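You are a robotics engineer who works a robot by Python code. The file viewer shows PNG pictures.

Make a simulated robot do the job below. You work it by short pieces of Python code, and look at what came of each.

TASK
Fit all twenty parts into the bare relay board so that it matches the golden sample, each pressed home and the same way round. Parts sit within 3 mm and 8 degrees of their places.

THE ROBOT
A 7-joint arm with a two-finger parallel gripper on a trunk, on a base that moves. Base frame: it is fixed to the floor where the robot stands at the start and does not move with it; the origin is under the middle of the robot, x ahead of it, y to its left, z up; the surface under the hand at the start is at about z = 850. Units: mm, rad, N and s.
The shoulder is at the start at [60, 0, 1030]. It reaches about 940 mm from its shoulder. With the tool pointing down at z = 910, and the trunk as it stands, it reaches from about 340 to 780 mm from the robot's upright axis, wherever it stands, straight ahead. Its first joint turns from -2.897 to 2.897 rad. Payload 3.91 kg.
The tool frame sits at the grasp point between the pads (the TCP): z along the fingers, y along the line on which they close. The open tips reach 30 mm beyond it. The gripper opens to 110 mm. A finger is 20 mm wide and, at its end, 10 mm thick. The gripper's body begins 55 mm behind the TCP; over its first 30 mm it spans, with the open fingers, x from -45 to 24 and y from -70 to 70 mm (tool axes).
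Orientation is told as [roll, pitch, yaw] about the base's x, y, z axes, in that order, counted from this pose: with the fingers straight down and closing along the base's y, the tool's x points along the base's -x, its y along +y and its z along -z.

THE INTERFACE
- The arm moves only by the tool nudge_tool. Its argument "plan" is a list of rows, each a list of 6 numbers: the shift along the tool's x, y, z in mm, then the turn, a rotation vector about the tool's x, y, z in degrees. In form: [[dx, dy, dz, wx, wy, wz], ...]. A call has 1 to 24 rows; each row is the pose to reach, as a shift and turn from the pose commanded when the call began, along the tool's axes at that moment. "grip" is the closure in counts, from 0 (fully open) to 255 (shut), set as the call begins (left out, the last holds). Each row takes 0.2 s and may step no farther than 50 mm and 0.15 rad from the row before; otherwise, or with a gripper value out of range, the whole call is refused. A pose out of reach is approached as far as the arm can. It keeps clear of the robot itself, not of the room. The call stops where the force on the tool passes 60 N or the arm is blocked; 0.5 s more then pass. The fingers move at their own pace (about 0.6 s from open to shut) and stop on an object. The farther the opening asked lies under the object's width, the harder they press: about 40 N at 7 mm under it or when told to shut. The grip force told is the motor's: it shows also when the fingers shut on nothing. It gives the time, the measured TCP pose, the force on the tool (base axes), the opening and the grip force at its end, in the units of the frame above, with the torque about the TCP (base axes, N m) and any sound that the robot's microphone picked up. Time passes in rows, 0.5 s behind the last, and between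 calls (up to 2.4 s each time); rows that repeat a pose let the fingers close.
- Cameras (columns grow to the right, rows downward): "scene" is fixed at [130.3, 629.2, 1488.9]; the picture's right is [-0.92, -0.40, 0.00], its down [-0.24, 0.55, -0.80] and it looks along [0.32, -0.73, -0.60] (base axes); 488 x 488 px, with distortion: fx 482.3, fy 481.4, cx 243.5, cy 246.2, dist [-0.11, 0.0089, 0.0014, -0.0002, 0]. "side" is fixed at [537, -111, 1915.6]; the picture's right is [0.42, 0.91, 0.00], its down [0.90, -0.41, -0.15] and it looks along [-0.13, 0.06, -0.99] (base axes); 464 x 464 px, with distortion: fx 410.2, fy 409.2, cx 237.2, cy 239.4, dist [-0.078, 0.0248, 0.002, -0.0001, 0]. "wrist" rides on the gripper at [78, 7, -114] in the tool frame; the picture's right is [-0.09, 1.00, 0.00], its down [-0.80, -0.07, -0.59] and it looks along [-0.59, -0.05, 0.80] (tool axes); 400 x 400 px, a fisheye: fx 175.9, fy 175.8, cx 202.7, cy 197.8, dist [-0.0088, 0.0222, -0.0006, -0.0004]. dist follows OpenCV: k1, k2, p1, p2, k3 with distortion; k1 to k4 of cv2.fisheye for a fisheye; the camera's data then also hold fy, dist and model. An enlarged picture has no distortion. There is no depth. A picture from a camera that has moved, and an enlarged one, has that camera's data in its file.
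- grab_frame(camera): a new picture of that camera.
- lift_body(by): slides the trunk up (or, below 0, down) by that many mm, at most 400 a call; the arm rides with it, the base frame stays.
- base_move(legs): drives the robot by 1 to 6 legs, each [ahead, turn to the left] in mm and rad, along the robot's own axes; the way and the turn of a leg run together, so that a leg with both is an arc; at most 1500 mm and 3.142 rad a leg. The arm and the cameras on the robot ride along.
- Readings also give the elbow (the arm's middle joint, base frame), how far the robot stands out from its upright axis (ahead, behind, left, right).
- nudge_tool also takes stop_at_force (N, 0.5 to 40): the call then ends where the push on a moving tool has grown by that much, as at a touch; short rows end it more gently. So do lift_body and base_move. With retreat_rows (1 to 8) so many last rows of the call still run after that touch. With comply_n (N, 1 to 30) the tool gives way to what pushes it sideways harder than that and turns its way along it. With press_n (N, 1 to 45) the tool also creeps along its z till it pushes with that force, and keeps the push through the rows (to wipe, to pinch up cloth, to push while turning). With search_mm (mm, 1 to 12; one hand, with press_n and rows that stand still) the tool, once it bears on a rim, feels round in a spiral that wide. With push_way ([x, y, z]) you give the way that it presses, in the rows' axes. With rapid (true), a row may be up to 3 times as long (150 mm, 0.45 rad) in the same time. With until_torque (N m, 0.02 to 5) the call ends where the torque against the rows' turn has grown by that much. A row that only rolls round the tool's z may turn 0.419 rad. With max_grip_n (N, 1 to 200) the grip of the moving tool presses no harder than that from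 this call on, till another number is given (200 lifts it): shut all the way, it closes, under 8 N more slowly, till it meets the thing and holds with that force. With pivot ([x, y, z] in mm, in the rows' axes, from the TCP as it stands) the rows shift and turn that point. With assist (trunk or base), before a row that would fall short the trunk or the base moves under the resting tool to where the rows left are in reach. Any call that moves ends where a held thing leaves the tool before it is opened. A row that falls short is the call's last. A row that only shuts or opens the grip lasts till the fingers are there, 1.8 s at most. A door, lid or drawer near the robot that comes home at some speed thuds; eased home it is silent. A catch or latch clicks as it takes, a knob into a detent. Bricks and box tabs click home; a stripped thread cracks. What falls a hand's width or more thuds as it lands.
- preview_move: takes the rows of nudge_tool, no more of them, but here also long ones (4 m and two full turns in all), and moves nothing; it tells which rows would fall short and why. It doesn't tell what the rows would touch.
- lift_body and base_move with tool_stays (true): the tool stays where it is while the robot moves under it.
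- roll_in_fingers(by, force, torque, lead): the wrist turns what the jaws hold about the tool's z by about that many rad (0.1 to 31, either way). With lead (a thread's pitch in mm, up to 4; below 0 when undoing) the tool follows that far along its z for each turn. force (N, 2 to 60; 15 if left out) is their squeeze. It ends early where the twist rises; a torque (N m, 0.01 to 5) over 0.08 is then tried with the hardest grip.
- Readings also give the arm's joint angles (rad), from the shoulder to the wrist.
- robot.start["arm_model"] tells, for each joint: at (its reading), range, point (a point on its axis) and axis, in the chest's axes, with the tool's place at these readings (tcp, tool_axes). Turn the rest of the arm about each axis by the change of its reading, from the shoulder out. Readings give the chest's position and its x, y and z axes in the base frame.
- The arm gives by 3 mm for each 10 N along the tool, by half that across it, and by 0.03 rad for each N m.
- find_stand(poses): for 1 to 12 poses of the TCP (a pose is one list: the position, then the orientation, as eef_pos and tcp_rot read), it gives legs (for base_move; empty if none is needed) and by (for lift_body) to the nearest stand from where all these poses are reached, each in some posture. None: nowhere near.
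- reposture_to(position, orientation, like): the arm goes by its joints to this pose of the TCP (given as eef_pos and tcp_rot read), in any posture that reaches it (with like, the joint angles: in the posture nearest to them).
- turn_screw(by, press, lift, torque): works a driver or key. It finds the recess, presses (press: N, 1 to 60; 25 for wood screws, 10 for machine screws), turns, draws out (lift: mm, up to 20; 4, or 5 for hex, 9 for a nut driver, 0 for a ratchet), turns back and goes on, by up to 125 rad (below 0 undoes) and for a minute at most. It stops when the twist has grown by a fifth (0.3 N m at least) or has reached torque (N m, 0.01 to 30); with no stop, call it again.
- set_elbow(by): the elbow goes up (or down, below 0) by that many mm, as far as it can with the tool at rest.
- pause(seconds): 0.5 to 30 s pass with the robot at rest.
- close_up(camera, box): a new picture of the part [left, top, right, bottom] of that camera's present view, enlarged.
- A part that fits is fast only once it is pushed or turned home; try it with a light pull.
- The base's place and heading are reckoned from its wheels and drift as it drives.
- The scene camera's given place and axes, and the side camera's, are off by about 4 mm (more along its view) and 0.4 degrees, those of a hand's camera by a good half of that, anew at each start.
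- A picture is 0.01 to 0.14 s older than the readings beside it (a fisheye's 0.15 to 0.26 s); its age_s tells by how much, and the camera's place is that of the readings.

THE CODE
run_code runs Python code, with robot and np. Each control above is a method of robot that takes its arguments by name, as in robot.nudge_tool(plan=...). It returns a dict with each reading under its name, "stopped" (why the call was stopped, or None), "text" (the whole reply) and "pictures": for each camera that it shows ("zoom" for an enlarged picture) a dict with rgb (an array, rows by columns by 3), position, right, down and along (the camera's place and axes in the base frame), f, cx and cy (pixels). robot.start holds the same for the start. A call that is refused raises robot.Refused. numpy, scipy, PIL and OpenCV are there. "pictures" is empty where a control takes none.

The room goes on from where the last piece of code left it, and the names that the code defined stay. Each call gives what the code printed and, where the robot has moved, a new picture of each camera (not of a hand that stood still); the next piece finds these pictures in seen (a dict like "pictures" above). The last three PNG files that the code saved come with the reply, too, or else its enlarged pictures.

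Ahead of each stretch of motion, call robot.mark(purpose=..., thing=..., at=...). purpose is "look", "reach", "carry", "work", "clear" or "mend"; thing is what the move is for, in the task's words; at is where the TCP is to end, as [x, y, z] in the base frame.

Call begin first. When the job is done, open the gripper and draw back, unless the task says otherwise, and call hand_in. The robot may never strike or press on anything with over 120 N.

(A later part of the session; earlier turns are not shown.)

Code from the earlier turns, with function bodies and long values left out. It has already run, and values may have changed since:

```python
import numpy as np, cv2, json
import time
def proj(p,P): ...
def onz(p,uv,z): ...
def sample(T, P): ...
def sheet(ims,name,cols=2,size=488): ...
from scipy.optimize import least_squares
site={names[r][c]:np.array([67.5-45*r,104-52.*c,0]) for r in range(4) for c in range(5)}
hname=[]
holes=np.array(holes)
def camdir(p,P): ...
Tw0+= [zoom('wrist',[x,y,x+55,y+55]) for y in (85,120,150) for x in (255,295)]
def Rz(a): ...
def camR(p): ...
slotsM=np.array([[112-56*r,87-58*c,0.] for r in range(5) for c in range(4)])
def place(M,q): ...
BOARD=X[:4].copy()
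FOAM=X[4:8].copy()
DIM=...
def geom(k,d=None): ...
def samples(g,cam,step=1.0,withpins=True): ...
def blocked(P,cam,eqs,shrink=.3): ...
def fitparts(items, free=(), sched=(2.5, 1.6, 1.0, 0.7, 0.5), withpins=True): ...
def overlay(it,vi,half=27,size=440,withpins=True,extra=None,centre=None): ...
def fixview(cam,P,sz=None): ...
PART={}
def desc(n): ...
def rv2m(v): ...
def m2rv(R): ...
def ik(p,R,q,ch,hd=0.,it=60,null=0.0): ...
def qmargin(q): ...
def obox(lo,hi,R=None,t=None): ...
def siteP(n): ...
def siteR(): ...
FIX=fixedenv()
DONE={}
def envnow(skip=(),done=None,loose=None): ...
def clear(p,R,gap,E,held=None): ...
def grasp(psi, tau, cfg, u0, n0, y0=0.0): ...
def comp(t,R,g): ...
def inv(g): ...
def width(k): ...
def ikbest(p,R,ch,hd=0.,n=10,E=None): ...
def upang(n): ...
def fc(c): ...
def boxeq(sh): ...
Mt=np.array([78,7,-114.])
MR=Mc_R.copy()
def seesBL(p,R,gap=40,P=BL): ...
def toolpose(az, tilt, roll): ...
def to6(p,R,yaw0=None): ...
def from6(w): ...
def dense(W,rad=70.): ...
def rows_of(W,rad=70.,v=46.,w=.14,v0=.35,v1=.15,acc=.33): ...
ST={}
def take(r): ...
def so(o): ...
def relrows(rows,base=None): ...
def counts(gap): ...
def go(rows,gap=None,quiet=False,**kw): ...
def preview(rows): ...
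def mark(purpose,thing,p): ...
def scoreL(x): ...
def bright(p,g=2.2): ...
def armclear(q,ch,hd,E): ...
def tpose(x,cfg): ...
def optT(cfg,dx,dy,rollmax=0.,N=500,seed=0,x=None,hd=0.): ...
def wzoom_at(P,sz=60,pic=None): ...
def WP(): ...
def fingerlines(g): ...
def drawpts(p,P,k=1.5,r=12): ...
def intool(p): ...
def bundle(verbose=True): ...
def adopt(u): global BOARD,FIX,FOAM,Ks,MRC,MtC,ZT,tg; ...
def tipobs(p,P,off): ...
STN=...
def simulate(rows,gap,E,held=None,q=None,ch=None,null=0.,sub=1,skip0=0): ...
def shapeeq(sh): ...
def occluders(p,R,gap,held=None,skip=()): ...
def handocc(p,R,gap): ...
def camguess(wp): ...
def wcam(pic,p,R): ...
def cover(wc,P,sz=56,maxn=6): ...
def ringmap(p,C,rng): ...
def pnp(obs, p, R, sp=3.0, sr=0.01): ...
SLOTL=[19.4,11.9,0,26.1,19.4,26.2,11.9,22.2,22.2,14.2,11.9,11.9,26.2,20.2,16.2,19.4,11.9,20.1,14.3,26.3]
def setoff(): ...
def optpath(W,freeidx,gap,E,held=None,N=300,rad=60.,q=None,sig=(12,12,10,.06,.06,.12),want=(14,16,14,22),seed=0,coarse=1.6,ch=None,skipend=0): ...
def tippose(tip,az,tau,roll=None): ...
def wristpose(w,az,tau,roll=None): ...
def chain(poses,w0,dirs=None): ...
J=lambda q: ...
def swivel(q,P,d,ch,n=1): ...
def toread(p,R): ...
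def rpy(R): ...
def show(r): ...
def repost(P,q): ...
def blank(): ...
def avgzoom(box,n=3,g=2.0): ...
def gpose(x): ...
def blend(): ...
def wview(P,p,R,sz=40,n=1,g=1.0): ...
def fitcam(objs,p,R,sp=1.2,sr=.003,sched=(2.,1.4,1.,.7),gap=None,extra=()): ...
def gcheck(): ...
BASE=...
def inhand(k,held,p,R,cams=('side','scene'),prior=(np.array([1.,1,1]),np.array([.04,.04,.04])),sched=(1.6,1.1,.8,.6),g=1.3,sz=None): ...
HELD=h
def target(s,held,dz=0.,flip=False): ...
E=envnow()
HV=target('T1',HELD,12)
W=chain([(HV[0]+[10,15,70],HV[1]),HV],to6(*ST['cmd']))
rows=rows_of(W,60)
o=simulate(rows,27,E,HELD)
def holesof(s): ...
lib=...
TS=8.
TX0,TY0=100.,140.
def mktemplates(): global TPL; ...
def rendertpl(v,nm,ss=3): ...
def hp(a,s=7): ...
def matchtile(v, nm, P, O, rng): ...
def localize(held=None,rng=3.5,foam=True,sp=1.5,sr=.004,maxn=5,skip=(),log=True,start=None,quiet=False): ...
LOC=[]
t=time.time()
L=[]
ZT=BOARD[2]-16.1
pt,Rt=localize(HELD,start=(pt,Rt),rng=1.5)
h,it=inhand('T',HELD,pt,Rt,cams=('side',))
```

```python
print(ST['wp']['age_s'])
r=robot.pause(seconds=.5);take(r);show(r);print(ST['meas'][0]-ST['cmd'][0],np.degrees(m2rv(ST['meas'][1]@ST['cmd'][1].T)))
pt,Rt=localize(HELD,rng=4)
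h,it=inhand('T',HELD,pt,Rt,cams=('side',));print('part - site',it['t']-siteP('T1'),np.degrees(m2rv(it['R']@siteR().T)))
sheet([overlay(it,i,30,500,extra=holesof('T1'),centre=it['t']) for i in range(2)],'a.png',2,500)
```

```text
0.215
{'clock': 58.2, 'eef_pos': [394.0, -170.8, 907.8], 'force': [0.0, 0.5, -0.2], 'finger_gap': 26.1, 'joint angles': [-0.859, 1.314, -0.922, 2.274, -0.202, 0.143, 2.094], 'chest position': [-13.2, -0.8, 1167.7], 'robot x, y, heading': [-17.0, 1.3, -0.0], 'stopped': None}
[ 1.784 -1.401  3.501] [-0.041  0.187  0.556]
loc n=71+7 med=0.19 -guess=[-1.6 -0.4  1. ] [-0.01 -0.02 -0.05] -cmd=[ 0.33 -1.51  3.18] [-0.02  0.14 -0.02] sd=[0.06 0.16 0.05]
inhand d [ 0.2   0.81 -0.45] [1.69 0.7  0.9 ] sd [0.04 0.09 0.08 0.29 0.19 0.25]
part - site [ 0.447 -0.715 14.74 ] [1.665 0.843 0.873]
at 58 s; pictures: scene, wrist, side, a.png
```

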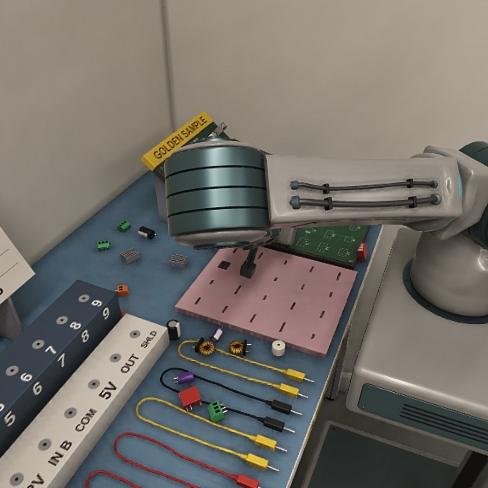

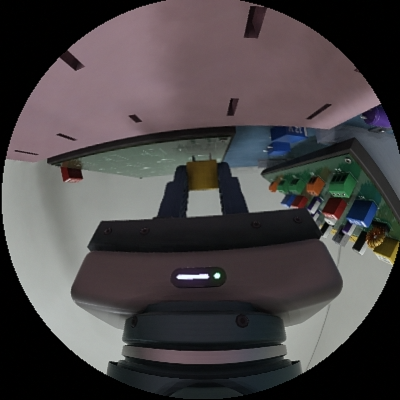

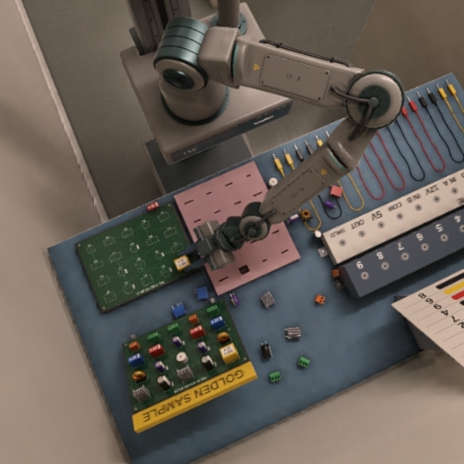

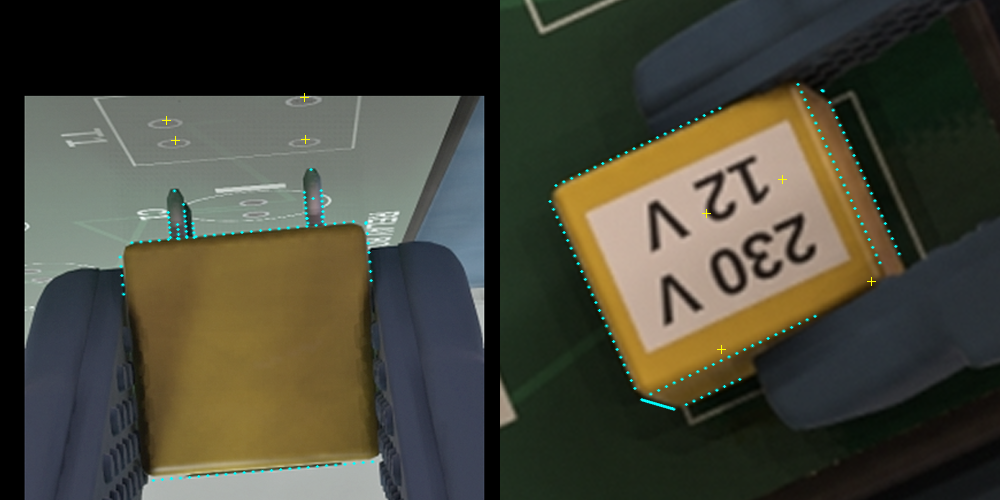

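```python
src=open('lib6.py').read()
src=src.replace("""        if min(x,y)<h+2 or max(x,y)>n-h-3: continue
        c=onz(v,[[x+a*h,y+b*h] for a in(-1,0,1) for b in(-1,0,1)],Pi[2]);dd=c-Pi;dd*=np.minimum(1,14/np.maximum(np.linalg.norm(dd,axis=1),1e-6))[:,None]""",
"""        e=abs(proj(v,Pi+3.6*np.array([[1,0,0],[0,1,0.]]))-u_);hx,hy=np.clip(np.hypot(e[0],e[1])+3,7,40).astype(int)
        if x<hx+2 or y<hy+2 or x>n-hx-3 or y>n-hy-3: continue
        c=onz(v,[[x+a*hx,y+b*hy] for a in(-1,0,1) for b in(-1,0,1)],Pi[2]);dd=c-Pi;dd*=np.minimum(1,14/np.maximum(np.linalg.norm(dd,axis=1),1e-6))[:,None]""")
src=src.replace("t=Tm[y-h:y+h+1,x-h:x+h+1]","t=Tm[y-hy:y+hy+1,x-hx:x+hx+1]").replace("x0,y0=max(0,x-h-r),max(0,y-h-r);m=cv2.matchTemplate(I[y0:y+h+r+1,x0:x+h+r+1]","x0,y0=max(0,x-hx-r),max(0,y-hy-r);m=cv2.matchTemplate(I[y0:y+hy+r+1,x0:x+hx+r+1]").replace("q=u_+[x0+j+h+o[0]-x,y0+i+h+o[1]-y]","q=u_+[x0+j+hx+o[0]-x,y0+i+hy+o[1]-y]")
open('lib6.py','w').write(src);exec(src)
def locdebug(p,R,n=6):
    L=[]
    for nm,t_,P,q,W_ in ST['M']:
        v=wcam(t_,p,R);im=v['rgb'].copy();tp=abs(rendertpl(v,nm));im[...,2]=np.clip(im[...,2]*(1-tp*.8),0,255);e=q-proj(v,P);print(nm,len(P),round(v['f']),np.median(e,0).round(2),end='; ')
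        for a,b in zip(q,proj(v,P)): cv2.line(im,tuple(int(round(x)) for x in b),tuple(int(round(x)) for x in b+(a-b)*8),(255,0,0),1)
        L.append(im)
    return L[:n]
pt,Rt=localize(HELD,rng=2,start=(pt,Rt));L=locdebug(pt,Rt)
p_,R_=localize(HELD,rng=2,start=(pt,Rt),foam=False,log=False);L2=locdebug(p_,R_)
sheet(L,'a.png',3,400)
```

```text
loc n=85+7 med=0.20 -guess=[-1.5 -0.4  1. ] [-0.03 -0.02 -0.03] -cmd=[ 0.36 -1.46  3.17] [-0.05  0.15 -0.  ] sd=[0.05 0.14 0.04]
board 53 884 [-0.09 -0.03]; board 16 771 [0.05 0.14]; board 16 1007 [ 0.09 -0.02]; foam 3 481 [-0.67 -0.32]; foam 2 1492 [-2.39  0.11]; foam 2 906 [-1.52  0.09]; loc n=84+0 med=0.24 -guess=[-1.6 -0.4  0.9] [-0.03  0.   -0.02] -cmd=[ 0.31 -1.52  3.11] [-0.05  0.16  0.01] sd=[0.05 0.16 0.05]
board 51 884 [-0.06 -0.08]; board 17 771 [0.13 0.2 ]; board 16 1058 [-0.1   0.28];
at 58 s; pictures: a.png
```

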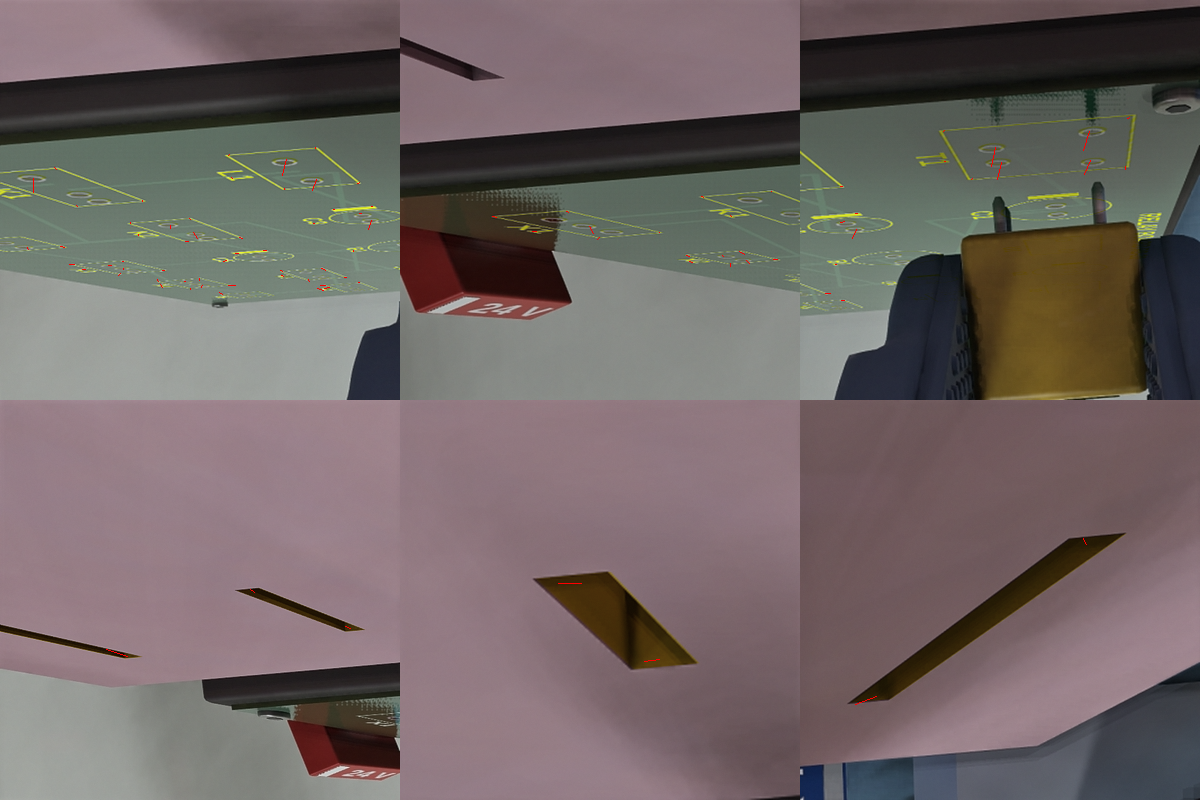

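```python
RINGZ=.35;BOARD[2]-=RINGZ;FOAM[2]=BOARD[2]-4.0;ZT=BOARD[2]-16.05;holes[:,2]=RINGZ
FIX['table']=[obox([203,-520,800],[860,720,ZT])];FIX['foam']=[obox([214,-151,840],[503,85,FOAM[2]])];FIX['board']=[obox([-99.5,-138,-17],[96.5,138,0],siteR(),BOARD[:3])]
mktemplates()
b=TPL['board'][0];xs=np.arange(b.shape[0])/TS-TX0;ys=np.arange(b.shape[1])/TS-TY0;X_,Y_=np.meshgrid(xs,ys,indexing='ij');rm=np.full(b.shape,99.)
for h_ in holes: rm=np.minimum(rm,np.hypot(X_-h_[0],Y_-h_[1]))
TPL['rings']=((np.clip((rm-1.5)*TS+.5,0,1)*np.clip((2.25-rm)*TS+.5,0,1)*.6).astype(np.float32),TX0,TY0,None);b[rm<3.0]=0
def rendertpl(v,nm,ss=3):
    t,x0,y0,_=TPL[nm];q=FOAM if nm=='foam' else BOARD+[0,0,RINGZ*(nm=='rings'),0];Hh,Ww=v['rgb'].shape[:2];Rc=np.array([v['right'],v['down'],v['along']]);B=Rz(q[3])
    A=np.c_[B[:,1]/TS,B[:,0]/TS,q[:3]-x0*B[:,0]-y0*B[:,1]-v['position']];K=np.array([[v['f']*ss,0,(v['cx']+.5)*ss-.5],[0,v['f']*ss,(v['cy']+.5)*ss-.5],[0,0,1]])
    im=cv2.resize(cv2.warpPerspective(t,K@Rc@A,(Ww*ss,Hh*ss),flags=cv2.INTER_LINEAR),(Ww,Hh),interpolation=cv2.INTER_AREA)
    return im+rendertpl(v,'rings') if nm=='board' else im
pt,Rt=localize(HELD,rng=2,start=(pt,Rt))
PINL=7.5
h,it=inhand('T',HELD,pt,Rt,cams=('side',),prior=(np.array([1.,1,1]),np.array([.02,.004,.004])));print('part - site',it['t']-siteP('T1'),np.degrees(m2rv(it['R']@siteR().T)))
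h1,it1=inhand('T',HELD,pt,Rt,cams=(),prior=(np.array([1.,.3,1]),np.array([.02,.004,.004])));print('part - site',it1['t']-siteP('T1'),np.degrees(m2rv(it1['R']@siteR().T)))
sheet([overlay(it,i,30,500,extra=holesof('T1'),centre=it['t']) for i in range(2)],'a.png',2,500)
```

```text
loc n=88+7 med=0.12 -guess=[-1.4 -0.3  0.7] [-0.03 -0.01 -0.05] -cmd=[ 0.51 -1.36  2.84] [-0.05  0.16 -0.02] sd=[0.04 0.12 0.03]
inhand d [ 0.11  0.49 -0.22] [0.9  0.3  0.24] sd [0.04 0.09 0.07 0.24 0.14 0.17]
part - site [ 0.532 -0.89  15.   ] [0.852 0.456 0.22 ]
inhand d [ 0.03  0.05 -0.  ] [-0.13  0.09  0.07] sd [0.05 0.24 0.04 0.16 0.18 0.19]
part - site [ 0.46  -1.334 15.212] [-0.18   0.241  0.059]
at 58 s; pictures: a.png
```

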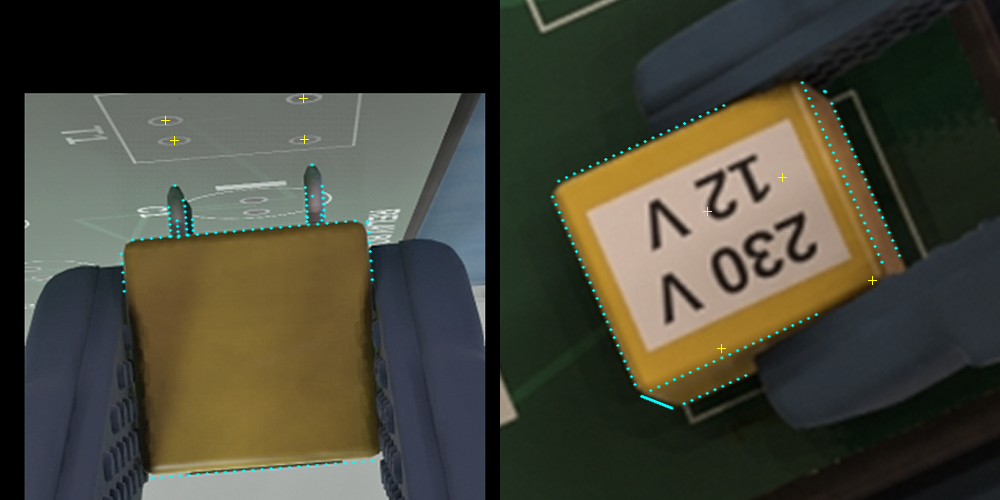

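```python
HELD=('T',(h[1]+h1[1])/2,rv2m(m2rv(h[2]@h1[2].T)*.3)@h1[2]);ST['cmd']=(pt,Rt)
rows=[target('T1',HELD,dz) for dz in(11.5,9.5,8,6.5,5,3.5,2,.5,-1,-2)]
mark('work','transformer T1',target('T1',HELD)[0])
r=go(rows,stop_at_force=10);print(r['text'])
def check(s,cams=('side',),prior=(np.array([.5,.5,.5]),np.array([.03,.03,.03])),flip=False,start=None):
    pt,Rt=localize(HELD,rng=4,start=start)
    h,it=inhand(HELD[0],HELD,pt,Rt,cams=cams,prior=prior);Rs=siteR()@(Rz(np.pi) if flip else np.eye(3))
    print('part - site',(it['t']-siteP(s)).round(2),np.degrees(m2rv(it['R']@Rs.T)).round(2))
    sheet([overlay(it,i,28,420,extra=holesof(s),centre=it['t']+[0,0,6]) for i in range(len(it['views']))],'a.png',len(it['views']),420);return pt,Rt,h,it
pt,Rt,h,it=check('T1',start=(rows[-1][0]+[0,0,2.],rows[-1][1]))
```

```text
t=60.5 pos=[ 391.5 -168.9  892.1] d=[-0.6  0.7  2.1] dr=[-0.49 -0.17  0.35] F=[0.7, -1.3, 7.1] gap=26.1 gf=40.2 q=[-0.86  1.36 -0.9   2.26 -0.17  0.14  2.12] ch=1167.7  {"joints allow a turn about the tool's z of": [2.269, -6.109], 'heard': 'snap'}
clock: 60.5
eef_pos: [391.5, -168.9, 892.1]
tcp_rot: [0.009, -0.992, -1.573]
force: [0.7, -1.3, 7.1]
wrist_torque: [-0.14, -0.01, -0.15]
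finger_gap: 26.1
grasp_force: 40.2
joint angles: [-0.862, 1.36, -0.901, 2.255, -0.173, 0.14, 2.117]
elbow: [312.1, 265.1, 1223.3]
joints allow a turn about the tool's z of: [2.269, -6.109]
trunk travel left (down, up): [-612.0, -2.0]
robot x, y, heading: [-17.0, 1.3, -0.0]
stands out: [463.0, 250.0, 348.0, 258.0]
chest position: [-13.4, -0.6, 1167.7]
chest axes: [[1.0, -0.0005, 0.0001], [0.0005, 1.0, -0.0003], [-0.0001, 0.0003, 1.0]]
heard: snap
loc n=47+7 med=0.15 -guess=[-1.6  0.1 -0.7] [-0.04  0.12 -0.  ] -cmd=[-0.11  0.12  2.88] [-0.4  -0.18 -0.14] sd=[0.11 0.21 0.07]
inhand d [ 0.2   0.11 -0.18] [0.85 0.32 0.43] sd [0.08 0.09 0.08 0.27 0.24 0.31]
part - site [0.11 0.04 0.89] [0.45 0.14 0.29]
at 61 s; pictures: scene, wrist, side, a.png
```

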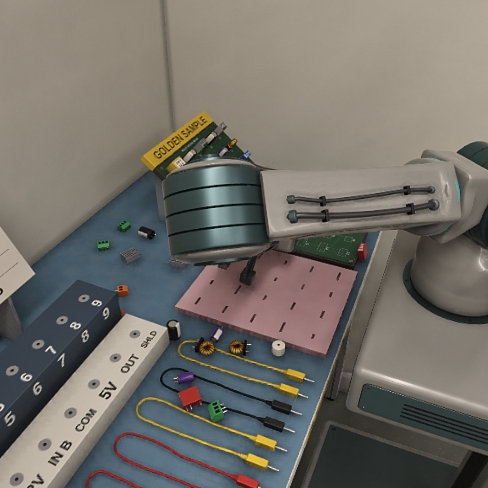

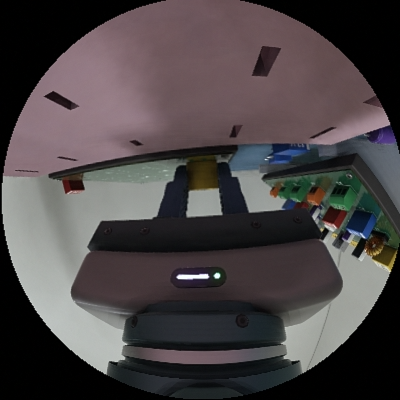

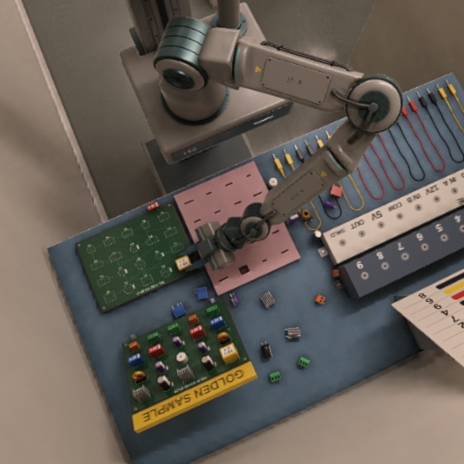

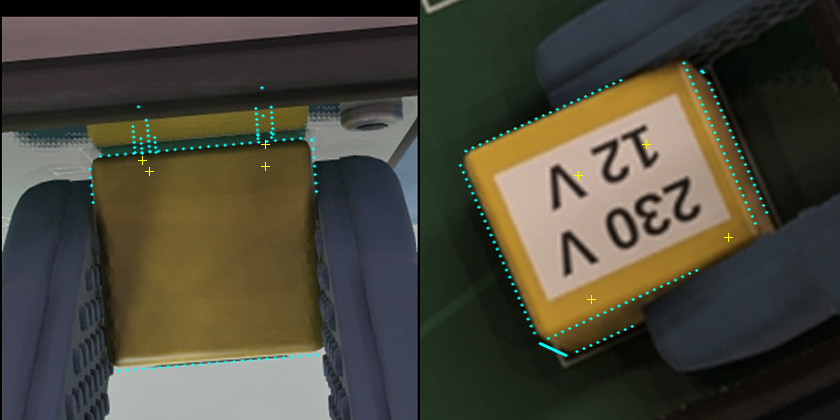

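```python
rows=[target('T1',HELD,dz) for dz in(-3.5,-5,-5)]
r=go(rows)
pt2,Rt2,h,it=check('T1',start=(pt,Rt))
```

```text
t=61.2 pos=[ 391.4 -168.8  892.1] d=[-0.7  0.8  5.1] dr=[-0.61 -0.2   0.23] F=[4.3, -3.3, 20.9] gap=26.1 gf=40.0 q=[-0.86  1.36 -0.9   2.25 -0.17  0.14  2.12] ch=1168.0  {"joints allow a turn about the tool's z of": [2.269, -6.109]}
loc n=47+7 med=0.15 -guess=[-1.1  0.3 -0.4] [ 0.05  0.11 -0.07] -cmd=[-0.13  0.09  5.06] [-0.44 -0.19 -0.17] sd=[0.12 0.22 0.07]
inhand d [ 0.23 -0.23  0.12] [-0.19  0.24  0.76] sd [0.13 0.13 0.04 0.16 0.3  0.43]
part - site [ 0.1  -0.34  0.39] [-0.63  0.05  0.59]
at 61 s; pictures: scene, wrist, side, a.png
```

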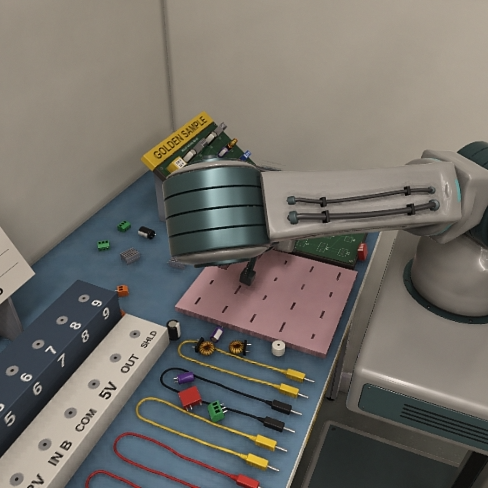

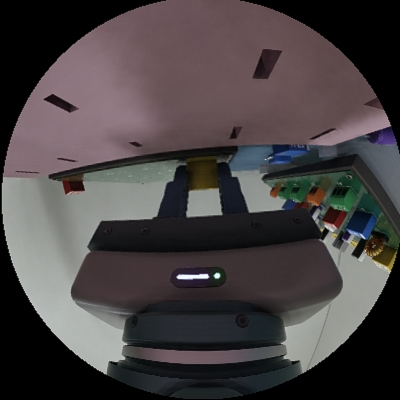

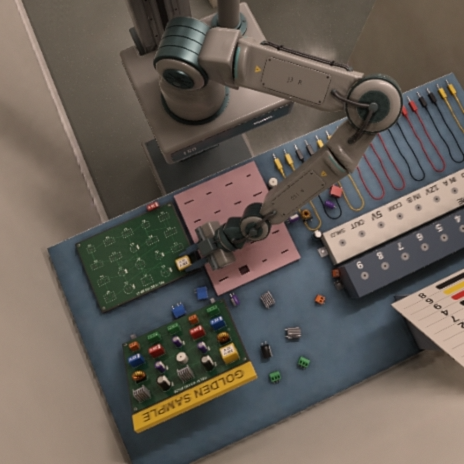

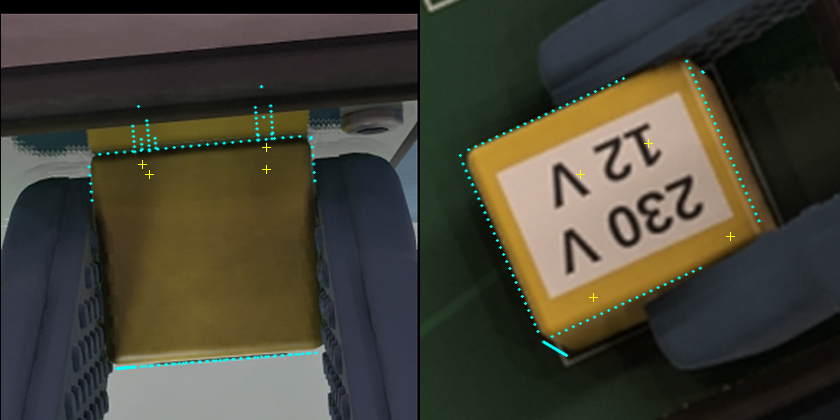

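```python
lib=r'''
def robotbody():
    ch=ST['ch'];return [obox(ch+[-120,-127,-252],ch+[172,217,-158]),('c',ch+[60,0,-50],np.eye(3),np.array([80,80,115.])),('c',ch+[-75,150,300],np.eye(3),np.array([32,32,460.])),obox([ch[0]-250,ch[1]-85,0],[ch[0]-86,ch[1]+90,1400])]
def fullenv(skip=()):
    E=envnow(skip);E['robot']=robotbody();return E
_arm0=armclear
def armclear2(q,ch,hd,E): return _arm0(q,ch,hd,{k:v for k,v in E.items() if k!='robot'})
armclear=armclear2
def stdgrasp(n,tau,cfg,u0=None,lift=2.5,psi=None):
    it=PART[n];k=it['k'];a=(DIM[k]['r'] if k[0]=='C' else DIM[k]['a']/2)
    if psi is None: psi=upang(n) if k[0]=='C' else (0 if abs(upang(n))<90 else 180)
    t_=np.radians(tau);u0=u0 or {'X3':2.7+10*np.sin(t_),'X2':2.7+10*np.sin(t_),'K':11,'U':13,'CS':3+10*np.sin(t_),'CB':12,'L':16.5-10*np.sin(t_)+.5}[k]
    return grasp(psi,tau,cfg,u0,lift-a+10*np.cos(t_))
def transfer(goal,gap,held,dep,arr,E,q=None,start=None,want=(14,16,14,20),verbose=False,wraps=(0,-1,1),opt=True,v1=.05):
    start=start or ST['cmd'];w0=to6(*start);dep=[np.array(d,float) for d in dep];arr=[np.array(d,float) for d in arr];best=[]
    def build(k,hh,sx):
        w1=to6(*goal,yaw0=w0[5]);w1[5]+=2*np.pi*k;A=[w0]+[w0+np.r_[d,0,0,0] for d in dep];B=[w1+np.r_[d,0,0,0] for d in arr[::-1]]+[w1];a,b=A[-1].copy(),B[0].copy()
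        if hh is None: M=[]
        else:
            z=max(a[2],b[2])+hh;M=[a+(b-a)*s for s in(.22,.78)]
            for m in M: m[2]=z;m[0]+=sx
        return A+M+B,[max(8,.6*np.linalg.norm(d-e)) for d,e in zip(dep,[0*dep[0]]+dep)]+[90]*len(M)+[max(8,.6*np.linalg.norm(d-e)) for d,e in zip(arr,[0*arr[0]]+arr)][::-1],len(A),len(M)
    def cost(W,rad,coarse=True):
        rows=rows_of(W,rad,v=44,w=.135,v0=1.7,v1=1.7);qq=ST['q'] if q is None else q;c=0;mar=9
        for i,(p,R) in enumerate(rows):
            q2,e=ik(p,R,qq,ST['ch'],ST['hd'],16);c+=5*e*(e>1)+200*max(0,abs(q2-qq).max()-.28);qq=q2;mar=min(mar,qmargin(qq).min())
            if c>3000: return 1e4,qq
            f=min(1,.15+min(np.linalg.norm(p-start[0]),np.linalg.norm(p-goal[0]))/70)
            cl=list(clear(p,R,gap,E,held));cl+=[(99,None)]*(3-len(cl));cl.append(armclear(qq,ST['ch'],ST['hd'],E))
            for j in range(4): c+=max(0,want[j]*f-cl[j][0])**2*.15
        return c+len(rows)*.35+150*max(0,.2-mar),qq
    for k in wraps:
        if abs(to6(*goal,yaw0=w0[5])[5]+2*np.pi*k-w0[5])>5.6: continue
        for hh,sx in((None,0),(25,0),(70,0),(130,0),(50,70),(50,-70)):
            W,rad,na,nm=build(k,hh,sx);c,qe=cost(W,rad);best.append((c,k,hh,sx,W,rad,na,nm))
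            if c>2500 and hh==25: break
    best.sort(key=lambda a:a[0]);c,k,hh,sx,W,rad,na,nm=best[0]
    if verbose: print([(round(b[0],1),)+b[1:4] for b in best[:8]])
    n=len(rows_of(W,rad,v=44,w=.135,v0=1.7,v1=1.7))
    if opt and c>n*.35+2.5:
        bb=[b for b in best if b[7]][0];c2,W2,rad2,na=bb[0],bb[4],bb[5],bb[6];rs=np.random.RandomState(0)
        for it in range(130):
            V=[w.copy() for w in W2];V[na+rs.randint(2)]+=rs.randn(6)*[35,35,25,.2,.2,.35]*rs.rand()*(rs.rand(6)<.6);s=cost(V,rad2)[0]
            if s<c2: W2,c2=V,s
        if c2<c: W,rad,c=W2,rad2,c2
    rows=rows_of(W,rad,v0=.2,v1=v1,acc=.22);o=simulate(rows,gap,E,held,q=q);print(f'plan wrap={k} cost={c:.1f}',so(o));return rows,o
def partobs(p,R,first=(),nmax=4,held=None):
    wc=wcam(ST['wp'],p,R);out=[]
    for n,it in PART.items():
        if it.get('gone') or it.get('unsure'): continue
        c=it['t']+it['R']@[0,0,9.];d=np.linalg.norm(c-wc['position'])
        if camdir(wc,c)[0,2]<np.cos(np.radians(55)) or d>380: continue
        O=occluders(p,R,ST['gap'],held,[n]);g=geom(it['k']);P,_,_=samples(g,it['R'].T@(wc['position']-it['t']))
        if n in first or blocked(P@it['R'].T+it['t'],wc['position'],O,-.5).mean()<.25: out.append((0 if n in first else d,n,c,d))
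    res=[]
    for _,n,c,d in sorted(out,key=lambda a:a[0])[:nmax]:
        E=envnow([n]);occ=[shapeeq(s) for m,v in E.items() if m not in('table','wallB','wallR','wallL','leads') for s in v]
        res.append((PART[n],wview(c,p,R,int(np.clip(176*56/d,28,66)),1,1.3),occ,n))
    return res
def locate(first=(),held=None,show_=True):
    # hand pose from the board's print, the foam's slots and the known loose parts
    pb_,Rb=blend();p,R=localize(held,start=(pb_,Rb),rng=3.5,maxn=3);sd=np.maximum(ST['locsd']*1.5,.15)
    ob=partobs(p,R,first,held=held)
    if ob and sd.max()>.3: p,R=fitcam([o[:3] for o in ob],p,R,sp=np.minimum(sd*1.3,1.5),sr=.002,sched=(2.5,1.6,1.1,.7))
    ST['true']=(p,R);ims=[]
    for it,v,occ,n in ob:
        if n in first:
            j=dict(k=it['k'],t=it['t'].copy(),R=it['R'].copy(),views=[(wcam(v,p,R),occ+handocc(p,R,ST['gap']))]);j['prior']=(it['t'].copy(),it['R'].copy(),np.array([.4,.4,.4]),np.array([.015]*3))
            fitparts([j],sched=(1.5,1.,.7));print(n,'moved',(j['t']-it['t']).round(2),np.degrees(m2rv(j['R']@it['R'].T)).round(1));it['t'],it['R']=j['t'],j['R']
        ims.append(overlay(dict(it,views=[(wcam(v,p,R),occ+handocc(p,R,ST['gap']))]),0,28,330))
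    print('true-cmd',(p-ST['cmd'][0]).round(2),np.degrees(m2rv(R@ST['cmd'][1].T)).round(2))
    if ims and show_: sheet(ims[:3],'a.png',len(ims[:3]),330)
    else: blank()
    return p,R
'''
open('lib7.py','w').write(lib);exec(lib)
DONE['T1']=True
G=PART['X3_c'];cc=G['t']+G['R']@[0,0,10.];G['views']=[(fixview('side',cc),()),(fixview('scene',cc),())];G.pop('prior',None);fitparts([G],sched=(3,2,1.4,1,.7));print(desc('X3_c'))
allsites=list(site)
for s,k,g in [('U1','U',stdgrasp('U_a',48,'T')),('U2','U',stdgrasp('U_a',48,'T')),('U1','U',stdgrasp('U_a',40,'F')),('K1','K',stdgrasp('KB_a',42,'F')),('K4','K',stdgrasp('KB_a',42,'F')),('K2','K',stdgrasp('KR_a',42,'F')),('K3','K',stdgrasp('KR_a',42,'F')),
  ('X3','X3',stdgrasp('X3_a',42,'F')),('L1','L',stdgrasp('L_a',42,'F')),('L2','L',stdgrasp('L_a',42,'F')),('L2','L',stdgrasp('L_a',42,'F',psi=180)),('C1','CB',stdgrasp('CB_a',42,'F')),('C2','CB',stdgrasp('CB_a',42,'F'))]+[(s,'CS',stdgrasp(n,42,'F')) for n in('CS_a','CS_b','CS_c') for s in('C3','C4','C5')]:
    p,R=comp(siteP(s),siteR(),g);E=envnow([s,'board'],done=allsites,loose=[]);print(s,round(np.degrees(np.arctan2(-g[1][1,2],-g[1][0,2]))),fc(clear(p,R,width(k)+7,E)),end=' | ')
sheet([overlay(G,i,26,300) for i in range(2)],'a.png',2,300)
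```

```text
X3_c: t=[ 754.8 -104.5  856.3] az=173.6 el=0.0 up=-179.9 sd=[0.13 0.06 0.07 0.31 0.51 0.41]
U1 0 15.1:C2 13.9:goldparts | U2 0 15.1:C2 12.5:goldparts | U1 0 15.1:C2 -5.0:goldparts | K1 0 9.5:K2 26.1:C1 | K4 0 9.5:K3 26.1:C2 | K2 0 9.5:K1 26.1:C1 | K3 0 9.5:K4 26.1:C2 | X3 180 13.9:X4 60.0:None | L1 0 1.3:T1 3.8:goldparts | L2 0 4.6:U2 9.2:goldparts | L2 180 7.2:K4 38.8:X4 | C1 -180 11.5:T1 34.9:C5 | C2 -180 13.6:U2 34.8:C5 | C3 124 0.5:K2 31.8:K1 | C4 124 0.5:K3 31.5:C5 | C5 124 0.3:K2 31.8:K1 | C3 -85 8.8:U1 23.5:L2 | C4 -85 8.8:U2 -31.4:wallR | C5 -85 6.0:K3 20.6:wallR | C3 33 -3.0:C1 14.3:goldparts | C4 33 -3.0:C2 14.2:goldparts | C5 33 3.9:K2 24.8:U1 |
at 61 s; pictures: a.png
```

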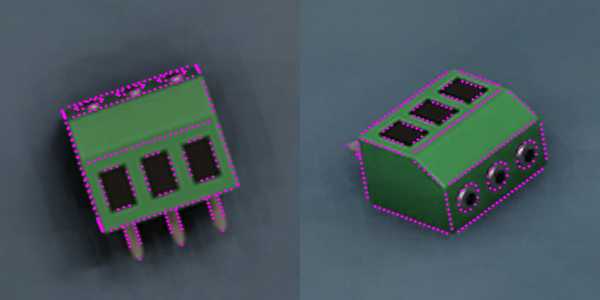

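```python
def settle(rows,n=2): return rows+[rows[-1]]*n
def reach(n,g,gap,thing,back=22.,dep=None,arr=None,run=True,relgap=None,**kw):
    it=PART[n];GP=comp(it['t'],it['R'],g);h=-GP[1][:,2];d=(h+[0,0,.6]);d/=np.linalg.norm(d);PRE=(GP[0]+d*back,GP[1])
    p,R=ST['cmd'];hh=-R[:,2]+[0,0,.8];hh/=np.linalg.norm(hh)
    rows,o=transfer(PRE,gap,None,dep or [hh*45],arr or [d*35],fullenv(),**kw)
    print('at grasp',fc(clear(*GP,gap,fullenv([n]))),fc([armclear(ik(*GP,o['q'],ST['ch'])[0],ST['ch'],0,fullenv())]))
    PL.update(n=n,g=g,gap=gap,rows=rows,thing=thing,o=o,GP=GP);return o
def okplan(o,f=2.,b=7,a=7): return o['err']<1.5 and o['f'][0]>f and o['b'][0]>b and o['a'][0]>a and o['mar']>.04 and o['dq']<.4
def doreach(release=True):
    rows=PL['rows'];mark('reach',PL['thing'],PL['GP'][0])
    r=go(([ST['cmd']]*2 if release else [])+settle(rows),gap=PL['gap'])
    if r['stopped']: return r
    p,R=locate([PL['n']]);ST['cmd']=(p,R);return r
PL={}
mark('clear','transformer T1',target('T1',HELD)[0])
r=go([target('T1',HELD,-.6)]);HELD=None
o=reach('U_b',stdgrasp('U_b',48,'T'),35,'heat sink for U2',verbose=True)
if okplan(o): r=doreach()
```

```text
t=61.6 pos=[ 391.5 -168.9  892.1] d=[-0.6  0.7  0.7] dr=[-0.43 -0.07  0.15] F=[-0.7, 0.0, 2.2] gap=26.1 gf=40.0 q=[-0.86  1.36 -0.9   2.26 -0.17  0.14  2.12] ch=1167.4  {"joints allow a turn about the tool's z of": [2.269, -6.109]}
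[(np.float64(5.5), 0, 70, 0), (np.float64(7.4), 0, None, 0), (np.float64(9.1), 0, 25, 0), (np.float64(9.4), 0, 50, -70), (np.float64(9.7), 0, 130, 0), (np.float64(10.4), 0, 50, 70)]
plan wrap=0 cost=5.5 n=14 err=0.2 mar=0.28(4, 1) dq=0.24 f=3.7:T1@0 b=22.1:chart@11 a=5.2:chart@11 q=[-0.43  1.47 -0.71  0.73  0.11  1.45  2.11]
at grasp 1.9:table 36.4:chart 19.5:chart
at 62 s; pictures: scene, wrist, side
```

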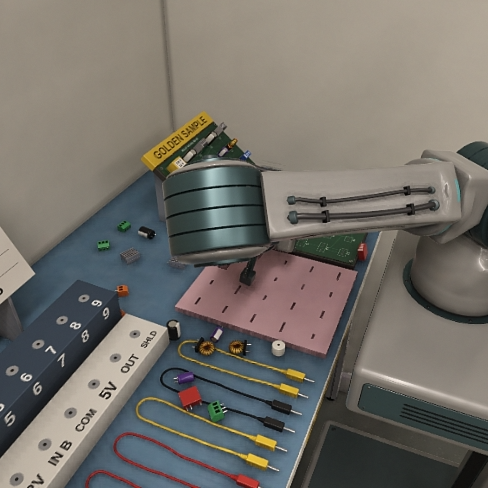

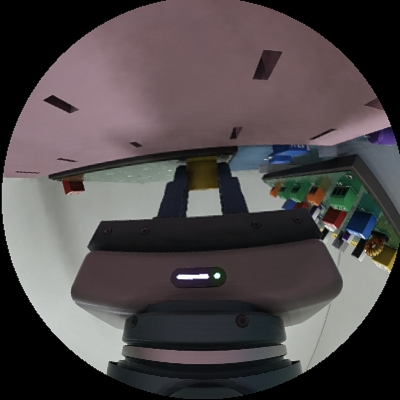

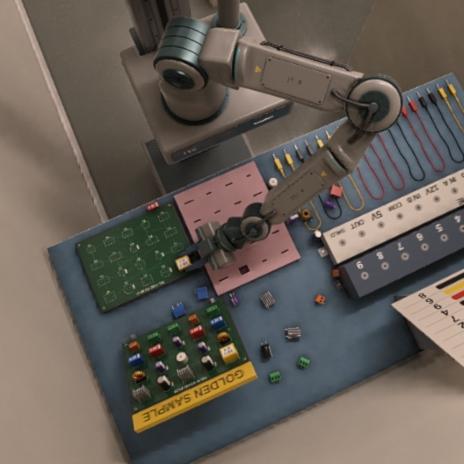

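```python
def reach(n,g,gap,thing,back=18.,dep=None,arr=None,d=(0,0,1.),**kw):
    it=PART[n];GP=comp(it['t'],it['R'],g);d=np.array(d,float);d/=np.linalg.norm(d);PRE=(GP[0]+d*back,GP[1])
    p,R=ST['cmd'];hh=-R[:,2]+[0,0,1.2];hh/=np.linalg.norm(hh)
    rows,o=transfer(PRE,gap,None,dep or [hh*45],arr or [d*35],fullenv(),**kw)
    print('at grasp',fc(clear(*GP,gap,fullenv([n]))),fc([armclear(ik(*GP,o['q'],ST['ch'])[0],ST['ch'],0,fullenv())]))
    PL.update(n=n,g=g,gap=gap,rows=rows,thing=thing,o=o,GP=GP);return o
o=reach('U_b',stdgrasp('U_b',48,'T'),35,'heat sink for U2',arr=[(-6,-12,35)])
if okplan(o): r=doreach()
```

```text
plan wrap=0 cost=3.4 n=13 err=0.2 mar=0.28(4, 1) dq=0.23 f=3.7:T1@0 b=22.6:foam@0 a=20.5:chart@12 q=[-0.43  1.44 -0.68  0.79  0.07  1.41  2.12]
at grasp 1.9:table 36.4:chart 19.5:chart
t=65.4 pos=[674.5   4.7 898. ] d=[-0.5  3.4 -0.6] dr=[ 0.06 -0.09  0.19] F=[-0.8, 0.8, -0.3] gap=35.2 gf=0.1 q=[-0.43  1.44 -0.68  0.78  0.07  1.4   2.12] ch=1167.7  {'mean force': [0.41, -0.09, 0.07], "joints allow a turn about the tool's z of": [1.047, -5.411]}
loc n=3+42 med=0.14 -guess=[-1.4 -0.4  0.6] [ 0.11 -0.08 -0.13] -cmd=[-0.13  2.07 -0.14] [ 0.08 -0.11 -0.07] sd=[0.57 0.45 0.23]
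fitcam [ 0.12  0.32 -0.01] [ 0.02 -0.    0.01] sd [0.16 0.18 0.14]
U_b moved [0.13 0.49 0.31] [ 0.2  0.3 -0. ]
true-cmd [-0.01  2.39 -0.14] [ 0.11 -0.11 -0.06]
at 65 s; pictures: scene, wrist, side, a.png
```

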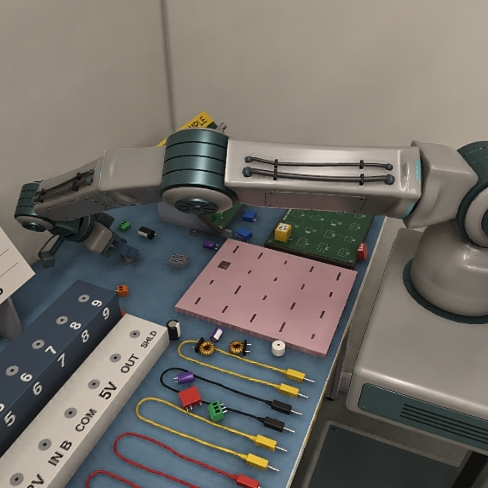

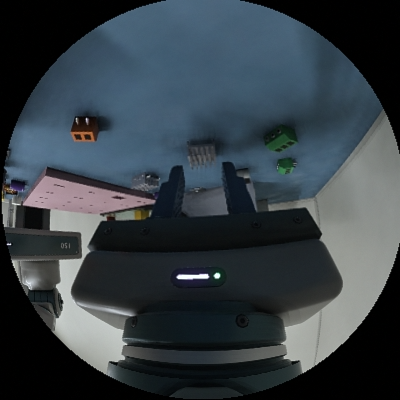

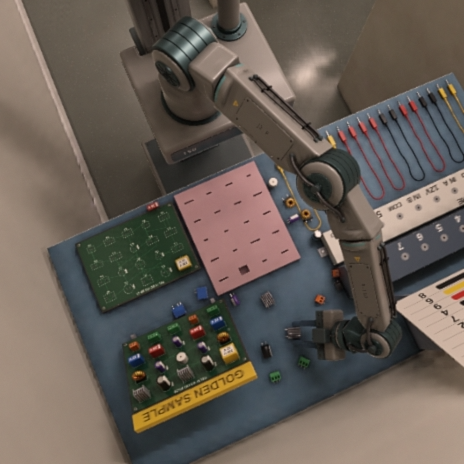

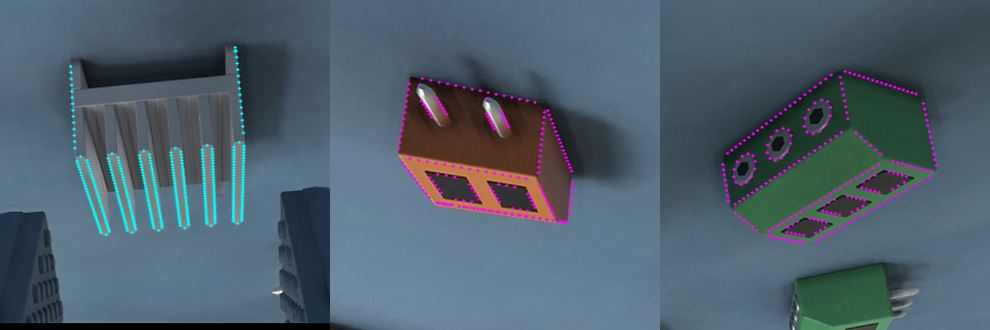

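```python
_geom0=geom
def geom(k,d=None):
    g=_geom0(k,d)
    if k=='U':
        d=g['d'];b=d['b']/2;a=d['a']/2;h=d['h'];L=g['L'];A=lambda *v:np.array(v,float)
        L.append((A(d['xp'],-b+1.6,h),A(d['xp'],b-1.6,h)))
        for s in(1,-1): L+=[(A(-a,s*(b-1.5),h),A(d['xp'],s*(b-1.5),h)),(A(-a,s*(b-.75)-.4,h),A(-a,s*(b-.75)+.4,h))]
        for i in range(6):
            for s in(-.75,.75):
                y=(-b+.75)+i*(2*b-1.5)/5+s
                if abs(y)<b-.1: L.append((A(d['xp']+3.2,y,h),A(a,y,h)))
    return g
DIM['U']['xp']=-3.4
def grab(force=200,cams=(),prior=(np.array([.7,.7,.7]),np.array([.03,.03,.03]))):
    global HELD
    it=PART[PL['n']];GP=comp(it['t'],it['R'],PL['g']);p,R=ST['cmd'];w0=to6(p,R);w1=to6(*GP,yaw0=w0[5]);wm=w1.copy();wm[:3]+=(PL['rows'][-1][0]-PL['GP'][0])*.55
    rows=rows_of([w0,wm,w1],6,v=7,v0=.6,v1=.25,acc=.5);mark('reach',PL['thing'],GP[0])
    r=go(rows)
    if r['stopped'] or np.linalg.norm(r['force'])>9: print('CONTACT');return
    r=go([GP],gap=0,max_grip_n=force);return measure(cams,prior)
def measure(cams=(),prior=(np.array([.7,.7,.7]),np.array([.03,.03,.03]))):
    global HELD
    it=PART[PL['n']];k=it['k'];g=inv(PL['g']);ST['wp']=WP();it['gone']=True
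    HELD,j=inhand(k,(k,)+g,*ST['cmd'],cams=cams,prior=prior)
    sheet([overlay(j,i,26,360) for i in range(len(j['views']))],'a.png',len(j['views']),360);return j
j=grab()
```

```text
t=66.6 pos=[675.2   2.6 880.2] d=[-0.1  0.9 -0.8] dr=[-0.46 -0.05  0.43] F=[0.5, 0.3, -0.2] gap=35.2 gf=0.0 q=[-0.41  1.48 -0.67  0.74  0.07  1.41  2.13] ch=1167.7  {"joints allow a turn about the tool's z of": [1.047, -5.411]}
t=67.1 pos=[675.3   2.5 880. ] d=[ 0.   0.8 -1. ] dr=[0.06 0.28 0.43] F=[-0.1, 0.4, -0.3] gap=23.4 gf=40.2 q=[-0.41  1.48 -0.67  0.74  0.07  1.41  2.12] ch=1167.7  {'mean force': [0.09, 0.03, -0.19], "joints allow a turn about the tool's z of": [1.047, -5.411]}
inhand d [0.01 0.16 0.18] [-0.09  0.98  0.03] sd [0.15 0.07 0.33 0.12 0.34 0.32]
at 67 s; pictures: scene, wrist, side, a.png
```

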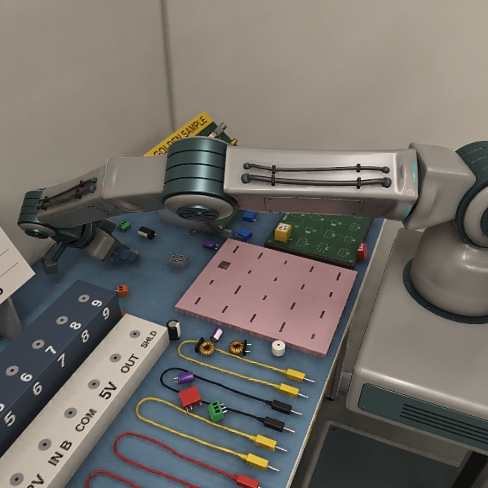

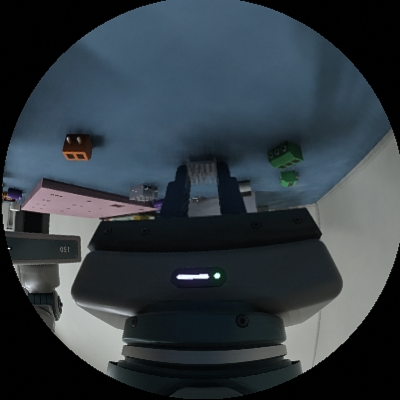

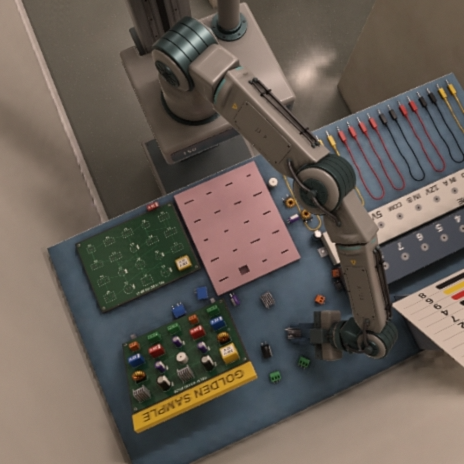

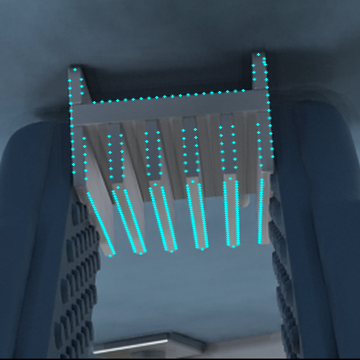

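```python
def carry(s,flip=False,dz=11.5,dep=None,arr=None,run=True,**kw):
    HV=target(s,HELD,dz,flip);E=fullenv();gap=ST['gap']+1
    rows,o=transfer(HV,gap,HELD,dep or [(0,0,45)],arr or [(0,0,45)],E,**kw)
    F_=target(s,HELD,0,flip);print('at home',fc(clear(*F_,gap+8,E)),fc([armclear(ik(*F_,o['q'],ST['ch'])[0],ST['ch'],0,E)]))
    PL.update(s=s,flip=flip,rows=rows,o=o)
    if run and okplan(o,1.) and o['h'][0]>-.5: return docarry()
    print('NOT RUN');blank()
def docarry():
    s=PL['s'];mark('carry',PL['thing'],target(s,HELD,0,PL['flip'])[0]);r=go(settle(PL['rows'],3))
    if not r['stopped']: hover()
    return r
def hover(cams=('side','scene'),prior=(np.array([.5,.4,.5]),np.array([.012,.015,.012])),start=None):
    s=PL['s'];pt,Rt=localize(HELD,rng=4,start=start or blend());Rs=siteR()@(Rz(np.pi) if PL['flip'] else np.eye(3))
    h1,it1=inhand(HELD[0],HELD,pt,Rt,cams=(),prior=prior);h,it=inhand(HELD[0],h1,pt,Rt,cams=cams,prior=prior)
    for nm,j in(('wrist',it1),('all',it)): print(nm,'pins - site',(j['t']-7*j['R'][:,2]-siteP(s)).round(2),np.degrees(m2rv(j['R']@Rs.T)).round(2))
    sheet([overlay(it,i,28,380,extra=holesof(s),centre=it['t']+[0,0,7]) for i in range(len(it['views']))],'a.png',len(it['views']),380);PL.update(true=(pt,Rt),h=h,h1=h1,it=it)
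r=carry('U2',dep=[(-8,-15,45)],arr=[(-15,0,45)],verbose=True)
```

```text
[(np.float64(7.0), 0, 70, 0), (np.float64(7.0), 0, 50, -70), (np.float64(7.4), 0, 130, 0), (np.float64(466.2), 0, 25, 0), (np.float64(971.3), 0, 50, 70), (np.float64(1224.0), 0, None, 0), (10000.0, -1, None, 0), (10000.0, -1, 25, 0)]
plan wrap=0 cost=7.0 n=23 err=0.3 mar=0.50(6, 22) dq=0.17 f=12.2:table@0 b=25.1:goldparts@22 h=4.0:board@22 a=13.0:goldparts@22 q=[ 0.57  1.25 -0.2   1.06 -0.3   1.51 -0.57]
at home 5.5:board 15.6:goldparts 6.7:goldparts
t=70.2 pos=[ 511.1 -245.9 1027.3] d=[ 2.  -0.2 -0.6] dr=[0.09 0.27 0.24] F=[0.0, -0.5, -0.2] gap=23.4 gf=39.8 q=[ 0.09  0.92 -0.39  1.38 -0.17  1.36  0.47] ch=1167.7  {"joints allow a turn about the tool's z of": [3.316, -4.014]}
t=72.8 pos=[ 418.  -406.4  911.8] d=[ 3.  -1.5  1.5] dr=[-0.13 -0.27  0.31] F=[-0.9, -0.1, -0.1] gap=23.4 gf=40.1 q=[ 0.56  1.25 -0.2   1.04 -0.3   1.52 -0.57] ch=1167.7  {'mean force': [0.26, -0.11, -0.41], "joints allow a turn about the tool's z of": [4.189, -2.793]}
loc n=153+1 med=0.26 -guess=[-1.5 -0.   0.1] [ 0.08  0.02 -0.11] -cmd=[ 1.98 -2.31  1.  ] [-0.24 -0.15  0.01] sd=[0.04 0.03 0.06]
inhand d [0.05 0.12 0.19] [ 0.13  0.11 -0.04] sd [0.15 0.07 0.28 0.12 0.31 0.28]
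inhand d [-0.22 -0.08 -0.87] [-0.06 -0.15  0.26] sd [0.08 0.05 0.06 0.11 0.2  0.21]
wrist pins - site [ 2.12 -2.35  5.62] [-0.11 -0.04 -0.03]
all pins - site [ 1.92 -2.44  4.75] [-0.18 -0.18  0.23]
at 73 s; pictures: scene, wrist, side, a.png
```

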